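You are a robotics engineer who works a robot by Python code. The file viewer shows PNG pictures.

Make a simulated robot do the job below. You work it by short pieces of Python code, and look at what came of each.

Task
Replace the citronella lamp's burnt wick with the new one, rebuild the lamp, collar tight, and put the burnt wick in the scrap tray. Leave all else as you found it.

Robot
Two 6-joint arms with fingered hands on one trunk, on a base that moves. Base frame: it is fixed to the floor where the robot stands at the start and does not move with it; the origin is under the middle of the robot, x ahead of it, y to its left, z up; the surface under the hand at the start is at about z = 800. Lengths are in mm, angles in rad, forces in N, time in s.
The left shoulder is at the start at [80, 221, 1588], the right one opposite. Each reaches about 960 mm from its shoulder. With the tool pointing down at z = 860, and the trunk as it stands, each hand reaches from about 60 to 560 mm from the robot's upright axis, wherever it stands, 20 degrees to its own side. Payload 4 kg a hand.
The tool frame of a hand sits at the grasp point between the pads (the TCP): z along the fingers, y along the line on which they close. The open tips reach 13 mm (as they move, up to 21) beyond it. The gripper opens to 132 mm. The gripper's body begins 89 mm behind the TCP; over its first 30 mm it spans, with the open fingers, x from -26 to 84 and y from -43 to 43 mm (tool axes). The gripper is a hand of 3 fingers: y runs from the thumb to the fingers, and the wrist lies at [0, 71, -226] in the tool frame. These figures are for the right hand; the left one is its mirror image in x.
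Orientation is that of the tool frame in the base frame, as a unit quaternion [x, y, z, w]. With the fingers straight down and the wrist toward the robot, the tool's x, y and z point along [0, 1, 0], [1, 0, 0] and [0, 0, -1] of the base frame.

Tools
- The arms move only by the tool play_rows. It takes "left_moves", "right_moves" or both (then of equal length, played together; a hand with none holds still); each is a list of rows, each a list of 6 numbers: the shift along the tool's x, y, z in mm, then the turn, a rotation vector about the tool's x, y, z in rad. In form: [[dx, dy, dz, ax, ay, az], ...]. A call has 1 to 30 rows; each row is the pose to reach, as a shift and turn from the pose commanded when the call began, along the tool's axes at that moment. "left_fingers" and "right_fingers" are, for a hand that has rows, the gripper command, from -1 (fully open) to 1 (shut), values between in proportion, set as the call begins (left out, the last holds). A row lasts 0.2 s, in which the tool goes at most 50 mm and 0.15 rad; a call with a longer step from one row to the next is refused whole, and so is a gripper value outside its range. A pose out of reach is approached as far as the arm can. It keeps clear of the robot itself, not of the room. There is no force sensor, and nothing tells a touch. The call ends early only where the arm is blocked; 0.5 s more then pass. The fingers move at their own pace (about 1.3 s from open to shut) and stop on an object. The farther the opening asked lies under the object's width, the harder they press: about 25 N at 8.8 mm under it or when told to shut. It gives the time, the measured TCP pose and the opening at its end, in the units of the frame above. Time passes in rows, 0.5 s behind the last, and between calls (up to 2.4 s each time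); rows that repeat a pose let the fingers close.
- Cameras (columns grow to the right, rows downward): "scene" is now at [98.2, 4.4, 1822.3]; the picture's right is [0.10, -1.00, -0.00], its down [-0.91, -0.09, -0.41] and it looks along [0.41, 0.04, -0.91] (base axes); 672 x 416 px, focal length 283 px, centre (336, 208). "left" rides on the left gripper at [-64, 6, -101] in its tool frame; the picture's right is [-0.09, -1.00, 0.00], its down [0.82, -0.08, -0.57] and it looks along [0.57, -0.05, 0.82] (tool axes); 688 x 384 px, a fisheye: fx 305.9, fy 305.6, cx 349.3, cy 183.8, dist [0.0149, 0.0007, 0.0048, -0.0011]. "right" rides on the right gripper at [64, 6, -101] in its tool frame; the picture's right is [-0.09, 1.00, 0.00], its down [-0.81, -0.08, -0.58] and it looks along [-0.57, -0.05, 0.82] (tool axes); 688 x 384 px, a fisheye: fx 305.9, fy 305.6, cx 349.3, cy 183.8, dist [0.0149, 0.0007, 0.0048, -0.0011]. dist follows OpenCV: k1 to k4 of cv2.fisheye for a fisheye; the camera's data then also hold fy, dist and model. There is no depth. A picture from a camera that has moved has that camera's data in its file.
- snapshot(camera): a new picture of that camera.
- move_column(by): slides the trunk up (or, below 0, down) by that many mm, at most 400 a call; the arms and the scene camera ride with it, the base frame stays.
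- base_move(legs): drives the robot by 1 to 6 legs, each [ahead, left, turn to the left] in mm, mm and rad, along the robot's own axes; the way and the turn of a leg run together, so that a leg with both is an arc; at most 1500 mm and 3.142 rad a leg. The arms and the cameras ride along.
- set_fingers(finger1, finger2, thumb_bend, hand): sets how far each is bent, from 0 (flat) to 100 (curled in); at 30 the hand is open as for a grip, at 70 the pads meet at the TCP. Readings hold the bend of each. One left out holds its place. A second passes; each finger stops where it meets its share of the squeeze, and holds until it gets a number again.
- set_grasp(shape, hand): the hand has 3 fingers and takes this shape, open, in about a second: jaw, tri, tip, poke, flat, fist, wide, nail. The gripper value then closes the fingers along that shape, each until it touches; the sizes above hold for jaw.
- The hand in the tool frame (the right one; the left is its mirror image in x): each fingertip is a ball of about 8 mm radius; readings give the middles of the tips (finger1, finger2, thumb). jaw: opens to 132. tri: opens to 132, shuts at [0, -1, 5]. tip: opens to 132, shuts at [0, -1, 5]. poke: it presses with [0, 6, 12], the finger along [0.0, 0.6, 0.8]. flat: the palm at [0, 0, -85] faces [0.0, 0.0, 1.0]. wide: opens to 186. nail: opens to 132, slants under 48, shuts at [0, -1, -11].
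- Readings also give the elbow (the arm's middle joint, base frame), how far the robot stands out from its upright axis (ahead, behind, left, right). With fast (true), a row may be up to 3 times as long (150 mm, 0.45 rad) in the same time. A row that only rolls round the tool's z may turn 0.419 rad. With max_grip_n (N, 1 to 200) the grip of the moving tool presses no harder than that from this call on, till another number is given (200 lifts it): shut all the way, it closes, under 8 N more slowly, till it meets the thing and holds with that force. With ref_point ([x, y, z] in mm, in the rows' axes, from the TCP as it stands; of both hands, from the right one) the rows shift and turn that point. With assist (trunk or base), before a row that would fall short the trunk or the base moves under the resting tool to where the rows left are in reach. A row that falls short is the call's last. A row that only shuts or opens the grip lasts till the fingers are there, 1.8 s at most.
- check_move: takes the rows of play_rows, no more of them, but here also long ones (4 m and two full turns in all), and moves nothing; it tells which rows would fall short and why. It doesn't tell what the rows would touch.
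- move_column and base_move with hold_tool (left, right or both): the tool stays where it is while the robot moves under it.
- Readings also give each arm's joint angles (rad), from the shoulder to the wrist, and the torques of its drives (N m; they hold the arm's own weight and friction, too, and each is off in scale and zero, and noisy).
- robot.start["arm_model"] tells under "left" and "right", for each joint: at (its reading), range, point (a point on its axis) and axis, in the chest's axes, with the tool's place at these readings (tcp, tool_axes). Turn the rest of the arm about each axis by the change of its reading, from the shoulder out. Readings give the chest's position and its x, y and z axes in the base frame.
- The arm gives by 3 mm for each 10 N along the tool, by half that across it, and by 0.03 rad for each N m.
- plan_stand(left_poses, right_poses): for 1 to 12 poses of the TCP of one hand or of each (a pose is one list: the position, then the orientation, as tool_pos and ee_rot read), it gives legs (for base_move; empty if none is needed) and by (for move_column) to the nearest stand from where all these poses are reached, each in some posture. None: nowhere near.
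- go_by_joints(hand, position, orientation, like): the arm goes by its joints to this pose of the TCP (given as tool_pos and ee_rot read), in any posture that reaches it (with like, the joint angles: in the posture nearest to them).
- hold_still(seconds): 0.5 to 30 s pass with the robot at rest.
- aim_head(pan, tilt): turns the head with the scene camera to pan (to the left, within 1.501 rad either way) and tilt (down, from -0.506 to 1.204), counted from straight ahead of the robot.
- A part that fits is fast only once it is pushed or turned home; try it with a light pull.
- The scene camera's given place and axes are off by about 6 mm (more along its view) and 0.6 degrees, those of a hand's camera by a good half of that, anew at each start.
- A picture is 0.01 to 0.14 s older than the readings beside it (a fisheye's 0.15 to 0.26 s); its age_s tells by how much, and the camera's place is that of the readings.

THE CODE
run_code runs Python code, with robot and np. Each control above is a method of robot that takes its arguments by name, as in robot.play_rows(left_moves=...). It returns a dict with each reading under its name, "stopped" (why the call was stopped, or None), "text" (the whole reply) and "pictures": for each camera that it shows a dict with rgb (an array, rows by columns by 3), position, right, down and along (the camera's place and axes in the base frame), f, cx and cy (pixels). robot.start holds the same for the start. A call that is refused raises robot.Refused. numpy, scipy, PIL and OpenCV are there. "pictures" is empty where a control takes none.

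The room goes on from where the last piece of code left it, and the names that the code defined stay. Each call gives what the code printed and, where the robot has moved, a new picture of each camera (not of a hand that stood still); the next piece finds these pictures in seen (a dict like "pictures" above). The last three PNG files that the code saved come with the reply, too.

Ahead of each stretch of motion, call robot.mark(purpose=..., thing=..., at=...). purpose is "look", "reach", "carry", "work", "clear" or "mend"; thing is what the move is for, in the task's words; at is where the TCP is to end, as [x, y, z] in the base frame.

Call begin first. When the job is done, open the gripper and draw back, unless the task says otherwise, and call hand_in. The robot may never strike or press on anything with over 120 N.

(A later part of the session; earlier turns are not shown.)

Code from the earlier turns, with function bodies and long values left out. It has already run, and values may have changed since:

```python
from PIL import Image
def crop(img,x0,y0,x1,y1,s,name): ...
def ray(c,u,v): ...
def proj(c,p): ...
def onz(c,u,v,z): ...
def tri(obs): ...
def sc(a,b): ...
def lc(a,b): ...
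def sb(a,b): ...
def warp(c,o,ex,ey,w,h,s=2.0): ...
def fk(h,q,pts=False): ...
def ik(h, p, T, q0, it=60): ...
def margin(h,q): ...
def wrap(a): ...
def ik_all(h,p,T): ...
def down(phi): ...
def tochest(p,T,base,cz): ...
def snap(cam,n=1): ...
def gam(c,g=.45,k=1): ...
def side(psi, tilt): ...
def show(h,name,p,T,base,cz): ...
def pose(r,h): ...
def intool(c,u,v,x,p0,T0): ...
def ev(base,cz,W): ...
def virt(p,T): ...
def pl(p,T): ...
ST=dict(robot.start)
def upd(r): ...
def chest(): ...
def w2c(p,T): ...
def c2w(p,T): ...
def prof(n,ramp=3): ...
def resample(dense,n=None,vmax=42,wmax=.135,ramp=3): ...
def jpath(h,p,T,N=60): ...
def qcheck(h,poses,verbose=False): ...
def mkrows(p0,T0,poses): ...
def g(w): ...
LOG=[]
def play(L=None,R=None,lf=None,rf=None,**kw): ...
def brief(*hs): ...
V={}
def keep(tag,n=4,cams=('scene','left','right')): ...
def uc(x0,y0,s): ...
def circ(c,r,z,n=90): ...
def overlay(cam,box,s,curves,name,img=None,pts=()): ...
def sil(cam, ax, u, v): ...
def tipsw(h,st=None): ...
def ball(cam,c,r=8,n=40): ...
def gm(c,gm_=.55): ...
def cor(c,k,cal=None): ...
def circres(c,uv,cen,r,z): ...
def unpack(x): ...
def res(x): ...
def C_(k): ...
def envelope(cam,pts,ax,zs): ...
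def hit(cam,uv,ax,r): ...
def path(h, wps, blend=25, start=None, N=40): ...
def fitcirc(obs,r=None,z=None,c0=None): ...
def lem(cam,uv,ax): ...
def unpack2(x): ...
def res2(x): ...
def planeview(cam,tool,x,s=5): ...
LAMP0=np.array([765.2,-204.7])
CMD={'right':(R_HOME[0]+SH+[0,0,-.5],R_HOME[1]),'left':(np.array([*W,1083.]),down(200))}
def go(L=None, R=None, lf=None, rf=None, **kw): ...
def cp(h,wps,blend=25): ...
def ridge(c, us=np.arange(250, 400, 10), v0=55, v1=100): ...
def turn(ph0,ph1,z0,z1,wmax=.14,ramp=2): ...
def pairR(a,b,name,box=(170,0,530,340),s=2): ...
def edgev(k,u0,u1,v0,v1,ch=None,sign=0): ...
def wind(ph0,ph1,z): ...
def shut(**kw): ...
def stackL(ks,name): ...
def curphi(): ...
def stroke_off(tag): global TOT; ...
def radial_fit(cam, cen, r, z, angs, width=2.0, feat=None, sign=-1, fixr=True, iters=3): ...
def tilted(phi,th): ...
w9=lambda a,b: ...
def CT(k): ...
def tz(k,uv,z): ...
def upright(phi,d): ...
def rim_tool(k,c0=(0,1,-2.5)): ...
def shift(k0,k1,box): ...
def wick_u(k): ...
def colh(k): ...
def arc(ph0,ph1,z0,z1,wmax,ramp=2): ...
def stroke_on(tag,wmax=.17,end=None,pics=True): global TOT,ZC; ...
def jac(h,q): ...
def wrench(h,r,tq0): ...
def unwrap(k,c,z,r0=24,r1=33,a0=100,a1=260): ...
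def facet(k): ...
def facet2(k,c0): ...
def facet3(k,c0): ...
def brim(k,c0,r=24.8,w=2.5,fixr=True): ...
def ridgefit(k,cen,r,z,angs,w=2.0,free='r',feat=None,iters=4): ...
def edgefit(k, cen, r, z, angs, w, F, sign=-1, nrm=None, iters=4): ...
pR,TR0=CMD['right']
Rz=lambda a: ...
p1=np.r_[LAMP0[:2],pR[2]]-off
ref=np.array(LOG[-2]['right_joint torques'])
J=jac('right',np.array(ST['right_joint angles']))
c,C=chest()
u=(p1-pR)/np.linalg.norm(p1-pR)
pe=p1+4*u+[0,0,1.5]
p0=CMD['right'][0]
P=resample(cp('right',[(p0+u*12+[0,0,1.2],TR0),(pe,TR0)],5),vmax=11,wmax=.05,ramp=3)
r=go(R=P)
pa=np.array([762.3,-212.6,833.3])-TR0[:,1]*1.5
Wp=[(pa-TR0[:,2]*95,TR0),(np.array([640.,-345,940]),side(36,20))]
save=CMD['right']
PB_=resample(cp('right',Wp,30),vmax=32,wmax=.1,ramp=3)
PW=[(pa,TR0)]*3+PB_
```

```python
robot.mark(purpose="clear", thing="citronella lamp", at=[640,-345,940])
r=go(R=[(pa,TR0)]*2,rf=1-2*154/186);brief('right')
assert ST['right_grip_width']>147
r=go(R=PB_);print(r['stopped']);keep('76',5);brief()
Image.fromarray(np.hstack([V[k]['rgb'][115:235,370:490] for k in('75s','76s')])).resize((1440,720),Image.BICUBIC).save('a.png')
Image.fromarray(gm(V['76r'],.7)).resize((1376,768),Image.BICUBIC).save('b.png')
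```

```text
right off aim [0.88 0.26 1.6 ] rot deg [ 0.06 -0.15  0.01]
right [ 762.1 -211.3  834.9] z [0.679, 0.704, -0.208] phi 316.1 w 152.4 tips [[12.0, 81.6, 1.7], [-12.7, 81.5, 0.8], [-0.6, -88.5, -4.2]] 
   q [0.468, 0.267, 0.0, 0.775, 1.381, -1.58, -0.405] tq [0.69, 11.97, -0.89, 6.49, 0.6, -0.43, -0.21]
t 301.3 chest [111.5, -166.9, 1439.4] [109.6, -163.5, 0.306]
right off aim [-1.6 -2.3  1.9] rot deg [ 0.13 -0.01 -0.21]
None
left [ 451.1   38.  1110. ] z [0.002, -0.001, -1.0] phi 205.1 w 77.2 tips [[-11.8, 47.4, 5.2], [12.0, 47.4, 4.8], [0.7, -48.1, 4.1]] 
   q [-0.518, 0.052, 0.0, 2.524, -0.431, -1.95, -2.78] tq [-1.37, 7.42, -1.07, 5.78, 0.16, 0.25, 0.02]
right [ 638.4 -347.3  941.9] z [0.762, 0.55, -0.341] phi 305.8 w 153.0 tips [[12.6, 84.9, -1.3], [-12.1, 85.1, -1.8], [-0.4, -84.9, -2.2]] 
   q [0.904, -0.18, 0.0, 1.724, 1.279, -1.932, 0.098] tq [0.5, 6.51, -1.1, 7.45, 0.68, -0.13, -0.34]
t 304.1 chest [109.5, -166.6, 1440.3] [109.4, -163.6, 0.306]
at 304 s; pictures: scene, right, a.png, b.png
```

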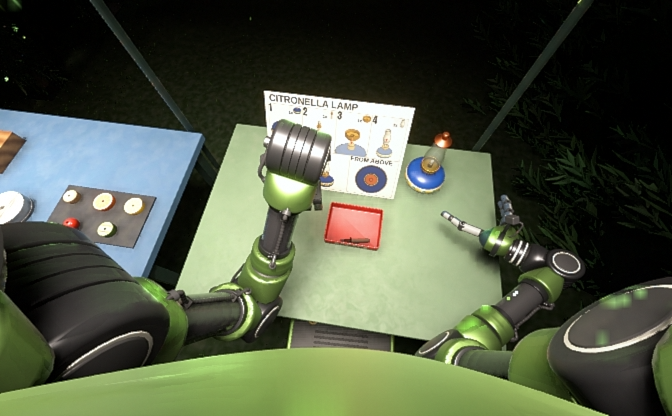

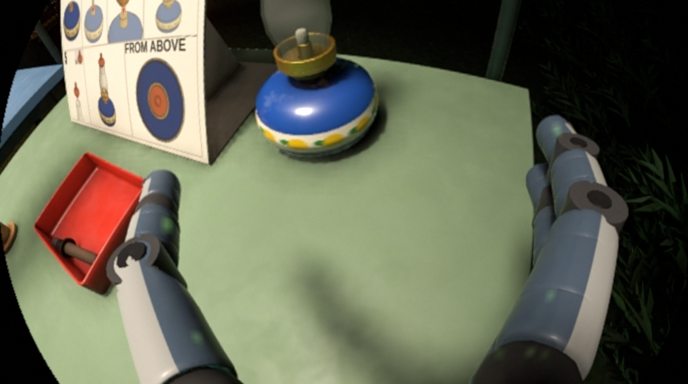

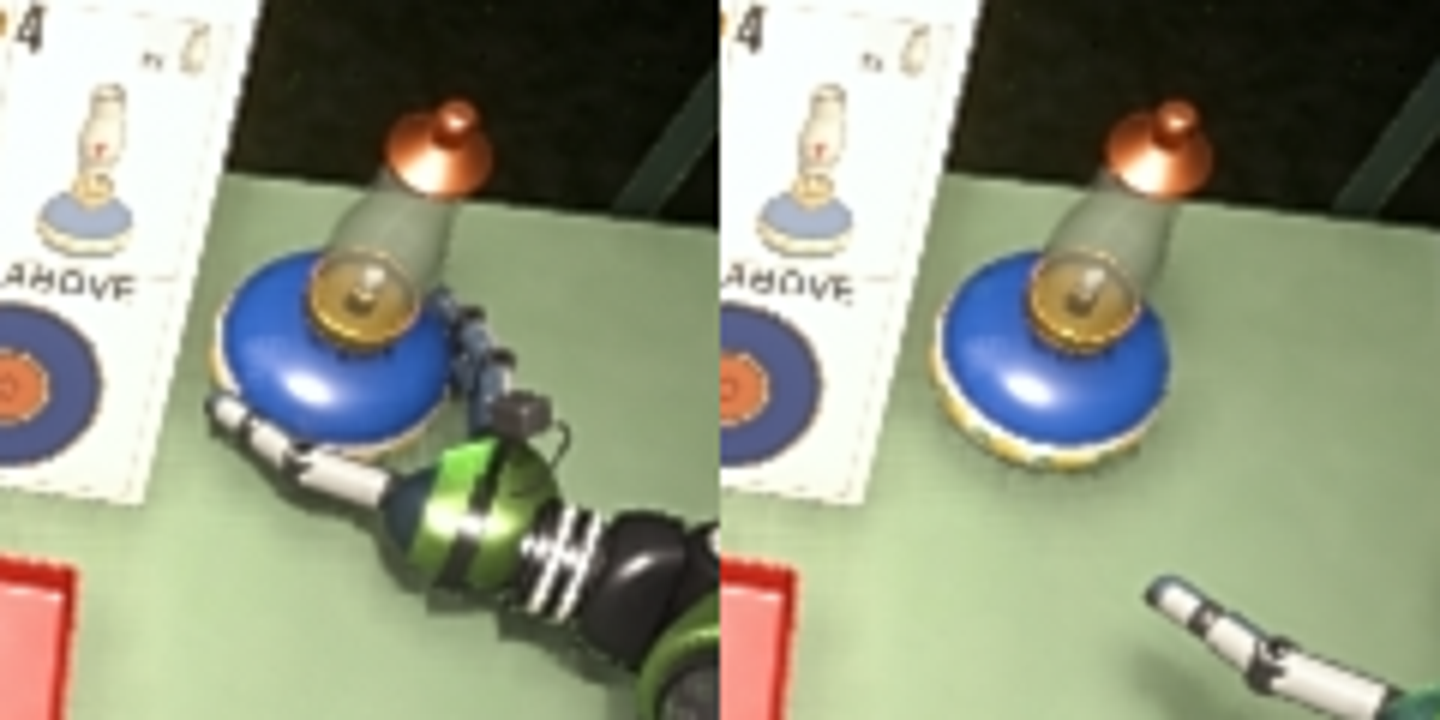

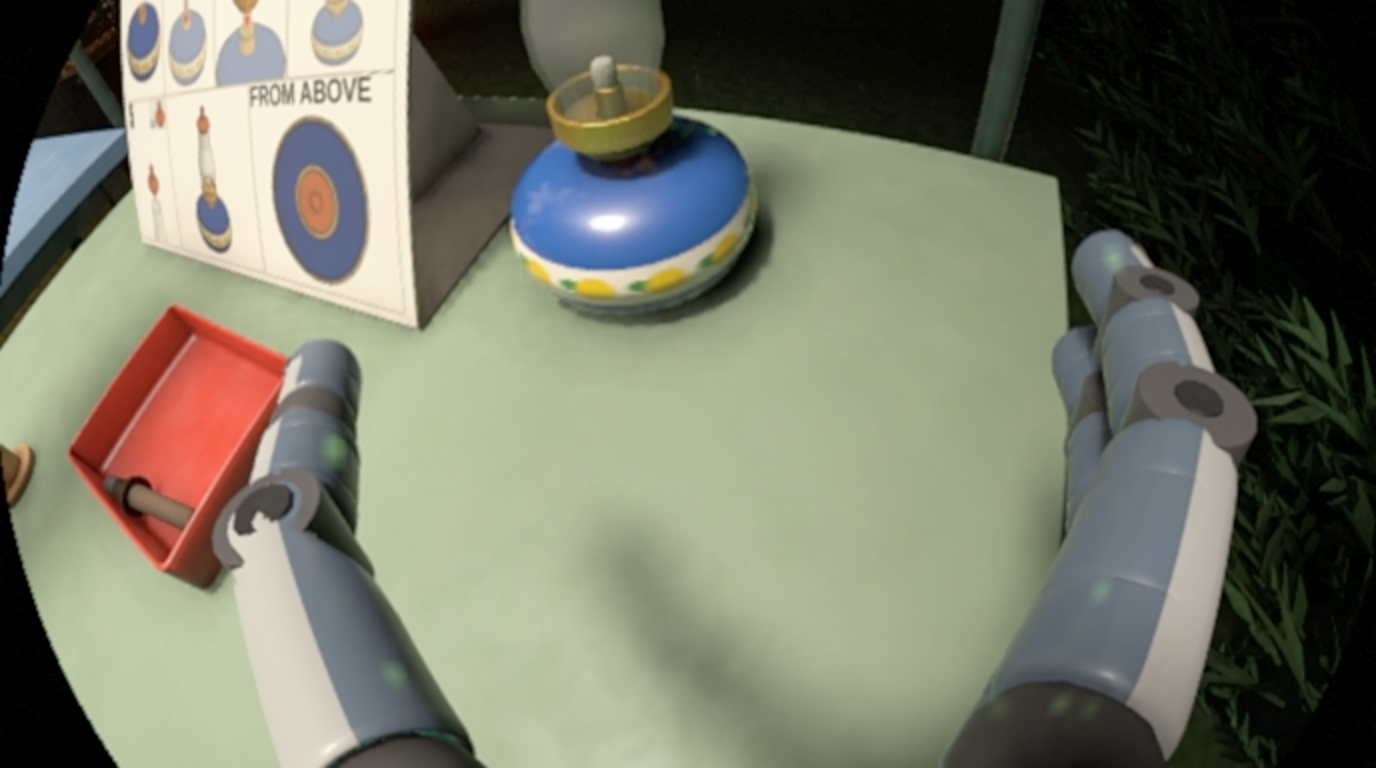

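```python
for k in ('0s','1s','2s','76s'): print(k,np.round(V[k]['position']),np.round(V[k]['along'],3))
Image.fromarray(np.vstack([V[k]['rgb'][80:350,0:520] for k in('1s','76s')])).resize((1300,1350),Image.BICUBIC).save('a.png')
cv_=[circ(LAMP0[:2],66.3,827.5),circ(LAMP0[:2],29.9,895.3),circ(LAMP0[:2],24.8,1011)]
a=overlay(C_('76r'),(220,0,420,200),4,cv_[:2],None,gm(V['76r'],.7))
b=np.array(Image.fromarray(gm(V['76l'],.7)[184:384,300:500]).resize((800,800),Image.BICUBIC))
Image.fromarray(np.hstack([a,b])).save('b.png')
```

```text
0s [  98.    4. 1822.] [ 0.41  0.04 -0.91]
1s [  95.    4. 1822.] [ 0.41  0.04 -0.91]
2s [ 198. -134. 1675.] [ 0.38  0.16 -0.91]
76s [ 197. -134. 1675.] [ 0.38  0.16 -0.91]
at 304 s; pictures: a.png, b.png
```

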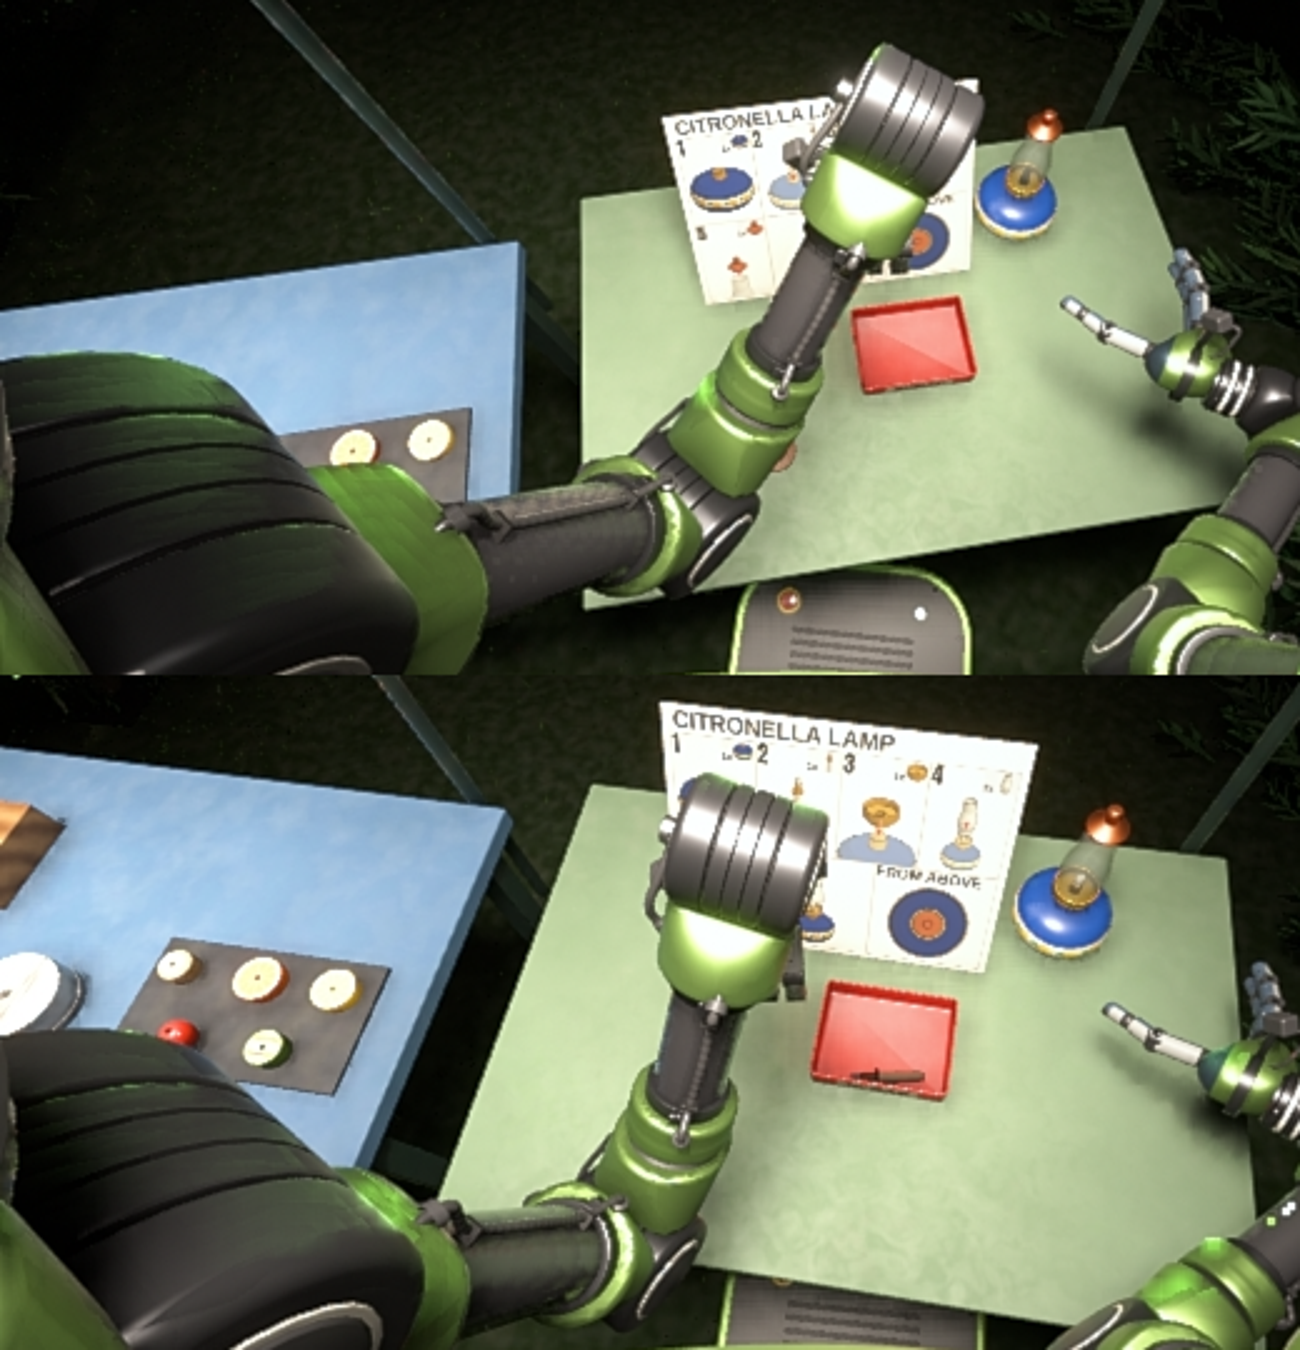

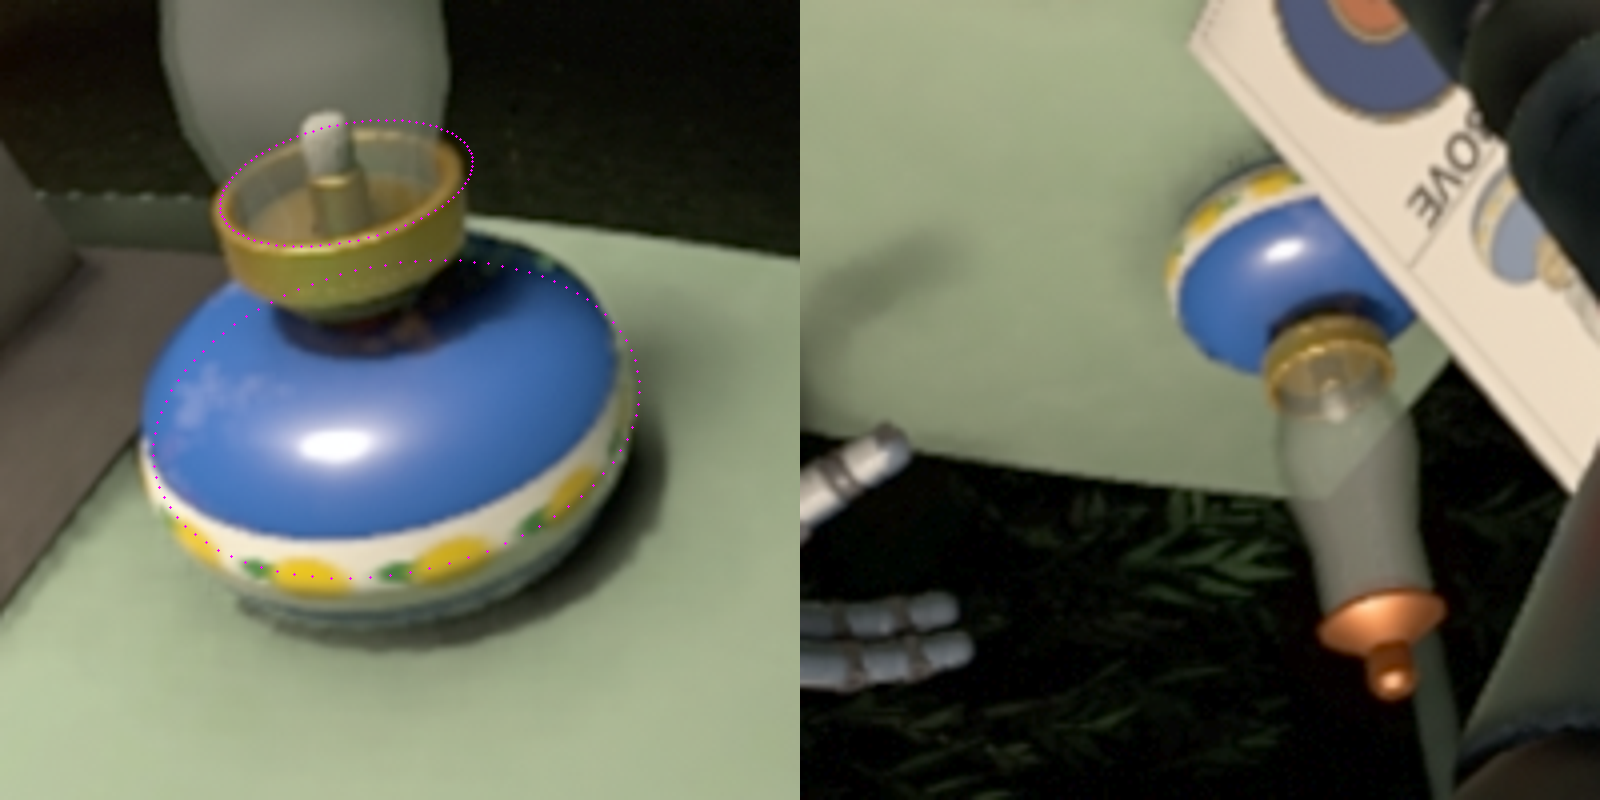

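Request:
hand_in()

```text
Handed in.
```

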